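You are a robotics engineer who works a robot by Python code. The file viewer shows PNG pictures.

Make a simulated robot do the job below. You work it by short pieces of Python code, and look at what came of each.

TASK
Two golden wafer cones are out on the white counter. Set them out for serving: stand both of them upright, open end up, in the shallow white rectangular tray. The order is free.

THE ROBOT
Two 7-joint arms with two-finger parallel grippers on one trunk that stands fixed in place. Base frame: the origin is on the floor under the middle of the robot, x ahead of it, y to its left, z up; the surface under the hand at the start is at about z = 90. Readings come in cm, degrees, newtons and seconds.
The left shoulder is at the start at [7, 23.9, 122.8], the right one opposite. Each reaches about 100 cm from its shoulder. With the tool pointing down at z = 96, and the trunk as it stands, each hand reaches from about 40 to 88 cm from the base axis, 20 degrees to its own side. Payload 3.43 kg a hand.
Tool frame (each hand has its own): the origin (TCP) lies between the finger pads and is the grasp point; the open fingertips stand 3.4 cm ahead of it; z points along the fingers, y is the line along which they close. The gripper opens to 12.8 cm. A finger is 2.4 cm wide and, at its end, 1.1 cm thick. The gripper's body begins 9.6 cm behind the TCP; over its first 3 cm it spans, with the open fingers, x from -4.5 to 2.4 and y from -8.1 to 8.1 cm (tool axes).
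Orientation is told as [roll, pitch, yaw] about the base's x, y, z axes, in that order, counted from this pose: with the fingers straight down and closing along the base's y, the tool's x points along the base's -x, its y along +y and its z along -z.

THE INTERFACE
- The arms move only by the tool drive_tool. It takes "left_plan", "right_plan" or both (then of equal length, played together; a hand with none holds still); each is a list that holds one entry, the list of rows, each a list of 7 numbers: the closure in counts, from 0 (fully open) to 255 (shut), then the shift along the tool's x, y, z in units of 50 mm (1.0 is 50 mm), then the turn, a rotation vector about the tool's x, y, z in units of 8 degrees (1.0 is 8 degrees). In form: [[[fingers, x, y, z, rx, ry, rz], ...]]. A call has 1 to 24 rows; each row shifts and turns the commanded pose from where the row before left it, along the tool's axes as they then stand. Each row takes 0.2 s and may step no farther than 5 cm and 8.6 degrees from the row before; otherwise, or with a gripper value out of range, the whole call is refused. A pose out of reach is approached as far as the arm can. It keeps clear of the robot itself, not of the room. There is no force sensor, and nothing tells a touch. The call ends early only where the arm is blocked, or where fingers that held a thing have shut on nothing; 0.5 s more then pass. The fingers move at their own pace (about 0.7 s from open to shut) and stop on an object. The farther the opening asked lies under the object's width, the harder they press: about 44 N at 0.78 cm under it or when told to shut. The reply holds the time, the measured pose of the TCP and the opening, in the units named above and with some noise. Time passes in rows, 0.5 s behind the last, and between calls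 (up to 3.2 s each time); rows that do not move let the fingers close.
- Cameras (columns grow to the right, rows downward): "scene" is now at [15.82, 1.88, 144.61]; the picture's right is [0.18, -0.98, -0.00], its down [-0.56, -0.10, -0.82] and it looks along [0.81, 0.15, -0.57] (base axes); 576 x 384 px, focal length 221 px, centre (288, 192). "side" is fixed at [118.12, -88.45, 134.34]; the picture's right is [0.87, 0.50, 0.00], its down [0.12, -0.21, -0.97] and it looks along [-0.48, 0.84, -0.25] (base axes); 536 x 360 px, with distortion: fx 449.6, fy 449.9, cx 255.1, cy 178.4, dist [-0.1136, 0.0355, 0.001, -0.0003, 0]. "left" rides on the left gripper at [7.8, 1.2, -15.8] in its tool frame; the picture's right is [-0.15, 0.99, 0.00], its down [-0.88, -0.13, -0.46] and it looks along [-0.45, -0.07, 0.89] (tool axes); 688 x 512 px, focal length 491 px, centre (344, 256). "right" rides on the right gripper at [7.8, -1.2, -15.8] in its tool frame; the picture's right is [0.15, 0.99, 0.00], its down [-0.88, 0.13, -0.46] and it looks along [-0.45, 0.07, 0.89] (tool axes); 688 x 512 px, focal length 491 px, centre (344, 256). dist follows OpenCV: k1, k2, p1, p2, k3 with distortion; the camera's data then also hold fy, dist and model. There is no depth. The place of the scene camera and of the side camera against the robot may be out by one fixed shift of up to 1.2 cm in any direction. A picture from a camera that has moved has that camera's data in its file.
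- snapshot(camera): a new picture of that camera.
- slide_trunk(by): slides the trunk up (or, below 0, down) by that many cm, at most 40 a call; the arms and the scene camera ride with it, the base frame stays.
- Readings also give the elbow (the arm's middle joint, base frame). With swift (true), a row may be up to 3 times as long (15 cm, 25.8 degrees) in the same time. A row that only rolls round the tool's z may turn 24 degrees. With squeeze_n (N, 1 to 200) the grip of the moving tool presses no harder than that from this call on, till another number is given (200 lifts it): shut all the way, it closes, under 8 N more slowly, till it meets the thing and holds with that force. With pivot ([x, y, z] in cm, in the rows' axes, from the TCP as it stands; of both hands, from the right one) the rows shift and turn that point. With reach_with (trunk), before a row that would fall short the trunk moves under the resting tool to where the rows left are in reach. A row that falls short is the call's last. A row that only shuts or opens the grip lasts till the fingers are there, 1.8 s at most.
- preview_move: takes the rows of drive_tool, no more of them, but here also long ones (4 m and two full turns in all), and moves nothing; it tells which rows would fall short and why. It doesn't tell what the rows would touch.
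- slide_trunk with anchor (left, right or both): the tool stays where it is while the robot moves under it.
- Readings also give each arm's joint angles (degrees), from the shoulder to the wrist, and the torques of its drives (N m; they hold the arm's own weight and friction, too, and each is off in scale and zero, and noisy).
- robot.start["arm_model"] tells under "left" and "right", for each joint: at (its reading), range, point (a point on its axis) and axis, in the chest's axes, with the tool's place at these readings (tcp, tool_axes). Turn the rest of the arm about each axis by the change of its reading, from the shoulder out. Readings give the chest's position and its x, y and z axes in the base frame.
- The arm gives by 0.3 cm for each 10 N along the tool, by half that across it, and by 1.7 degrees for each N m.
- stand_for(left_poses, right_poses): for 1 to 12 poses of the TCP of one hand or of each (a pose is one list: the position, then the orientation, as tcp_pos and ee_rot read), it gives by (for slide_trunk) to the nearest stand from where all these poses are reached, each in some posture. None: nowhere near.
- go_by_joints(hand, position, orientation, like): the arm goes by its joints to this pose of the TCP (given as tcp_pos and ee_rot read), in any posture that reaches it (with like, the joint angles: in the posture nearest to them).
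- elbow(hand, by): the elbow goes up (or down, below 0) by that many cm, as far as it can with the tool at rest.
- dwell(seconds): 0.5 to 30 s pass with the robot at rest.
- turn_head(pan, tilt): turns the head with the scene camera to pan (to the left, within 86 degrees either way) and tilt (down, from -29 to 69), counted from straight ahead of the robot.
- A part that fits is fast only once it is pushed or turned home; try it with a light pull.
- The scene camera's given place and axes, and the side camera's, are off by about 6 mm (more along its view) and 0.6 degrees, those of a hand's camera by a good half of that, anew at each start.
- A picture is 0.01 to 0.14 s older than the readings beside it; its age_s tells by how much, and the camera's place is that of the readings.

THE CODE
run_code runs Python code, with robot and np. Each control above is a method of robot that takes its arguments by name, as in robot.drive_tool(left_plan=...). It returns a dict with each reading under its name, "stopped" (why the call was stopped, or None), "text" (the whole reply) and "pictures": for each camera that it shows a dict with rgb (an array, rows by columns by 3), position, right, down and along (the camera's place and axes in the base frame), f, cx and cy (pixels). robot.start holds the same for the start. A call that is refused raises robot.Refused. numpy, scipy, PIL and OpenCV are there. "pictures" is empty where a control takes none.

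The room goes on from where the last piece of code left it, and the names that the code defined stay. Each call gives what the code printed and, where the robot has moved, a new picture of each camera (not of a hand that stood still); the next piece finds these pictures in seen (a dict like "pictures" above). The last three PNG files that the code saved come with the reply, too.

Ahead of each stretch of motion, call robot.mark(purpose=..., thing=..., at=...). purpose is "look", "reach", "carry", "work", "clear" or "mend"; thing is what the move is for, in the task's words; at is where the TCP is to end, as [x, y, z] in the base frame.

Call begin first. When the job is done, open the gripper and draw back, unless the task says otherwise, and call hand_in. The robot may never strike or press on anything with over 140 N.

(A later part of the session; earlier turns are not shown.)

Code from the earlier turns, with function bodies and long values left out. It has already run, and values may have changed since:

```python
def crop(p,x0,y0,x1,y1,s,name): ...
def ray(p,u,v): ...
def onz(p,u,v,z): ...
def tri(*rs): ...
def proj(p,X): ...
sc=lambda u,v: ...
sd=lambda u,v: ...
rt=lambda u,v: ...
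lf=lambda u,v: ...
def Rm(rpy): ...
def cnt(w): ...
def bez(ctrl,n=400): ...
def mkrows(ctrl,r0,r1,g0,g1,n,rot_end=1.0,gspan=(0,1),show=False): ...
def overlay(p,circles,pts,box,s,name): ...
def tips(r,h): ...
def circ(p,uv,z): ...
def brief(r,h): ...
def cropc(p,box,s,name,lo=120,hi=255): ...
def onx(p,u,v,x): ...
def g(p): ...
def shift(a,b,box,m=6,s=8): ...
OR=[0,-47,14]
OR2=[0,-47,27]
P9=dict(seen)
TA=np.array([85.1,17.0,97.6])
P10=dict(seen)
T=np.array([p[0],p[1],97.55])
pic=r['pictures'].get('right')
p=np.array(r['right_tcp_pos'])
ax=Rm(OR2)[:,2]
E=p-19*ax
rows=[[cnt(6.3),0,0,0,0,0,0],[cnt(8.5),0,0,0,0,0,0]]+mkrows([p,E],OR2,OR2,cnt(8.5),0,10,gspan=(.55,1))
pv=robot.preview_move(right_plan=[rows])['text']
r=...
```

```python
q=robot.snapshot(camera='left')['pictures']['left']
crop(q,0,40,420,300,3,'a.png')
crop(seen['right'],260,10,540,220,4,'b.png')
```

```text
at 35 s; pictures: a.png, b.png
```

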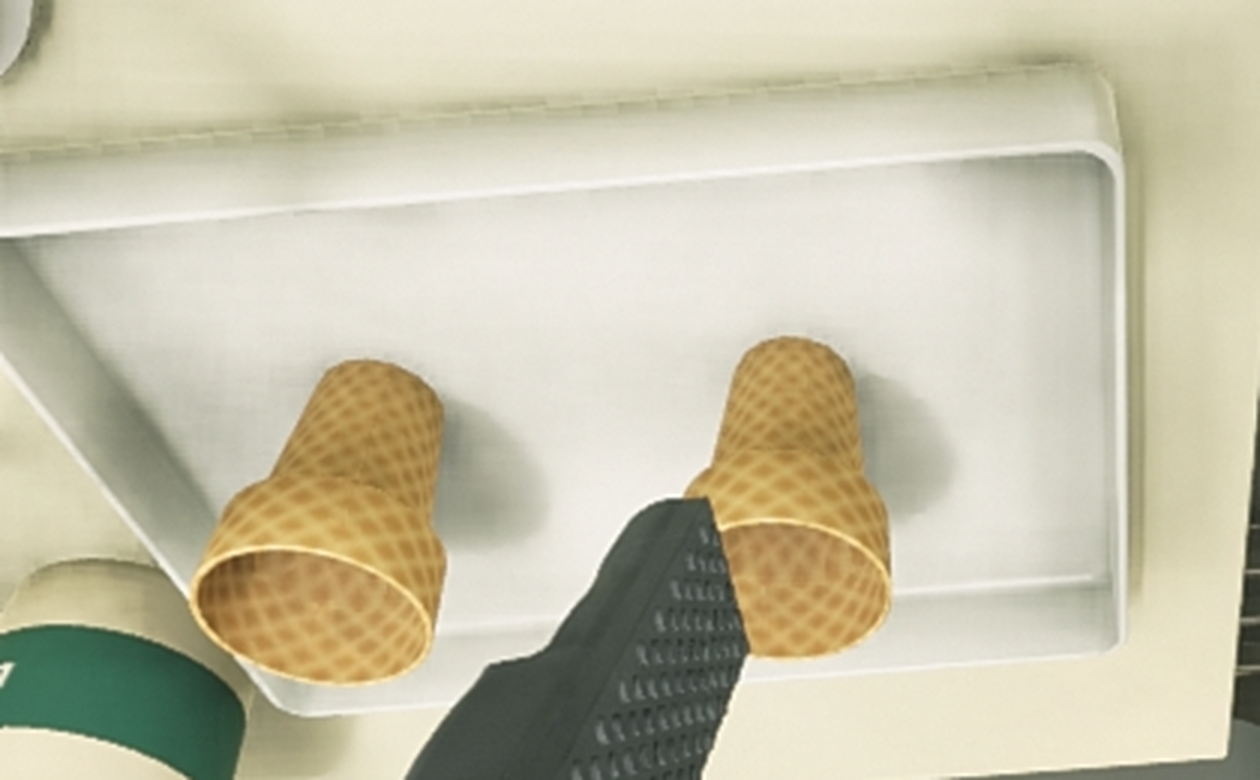

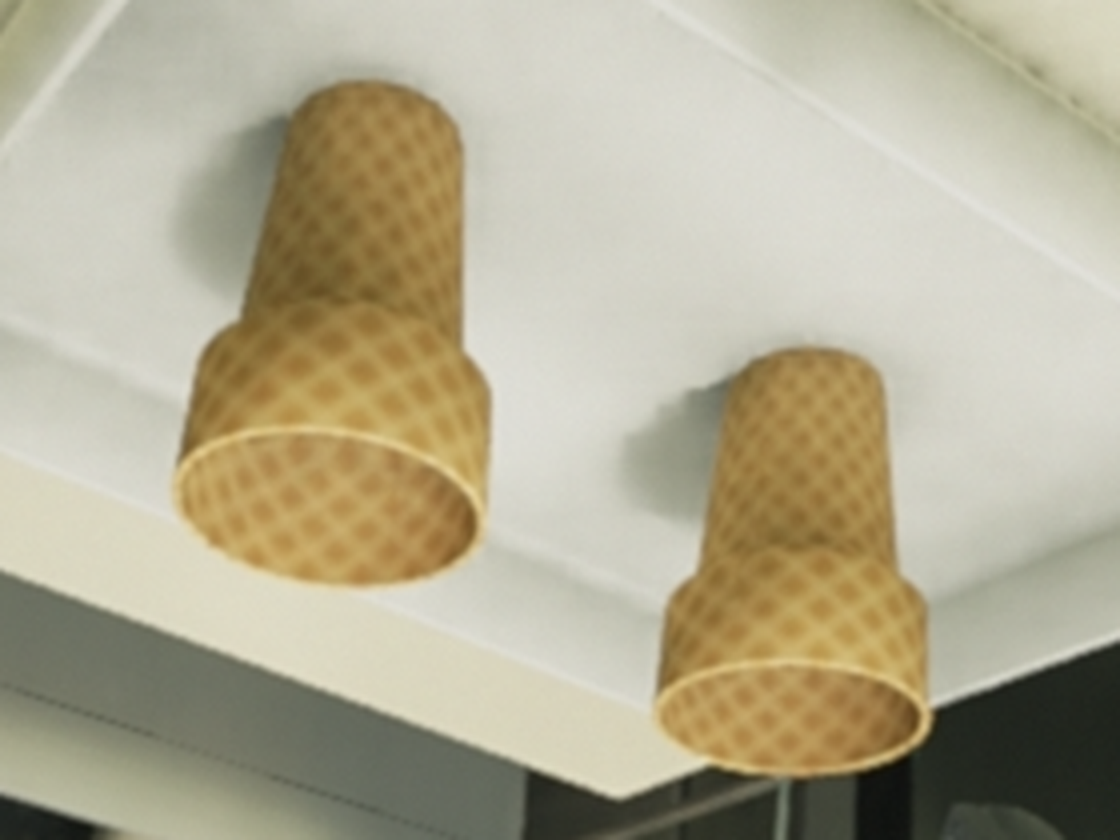

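Request:
hand_in()

```text
Handed in.
```

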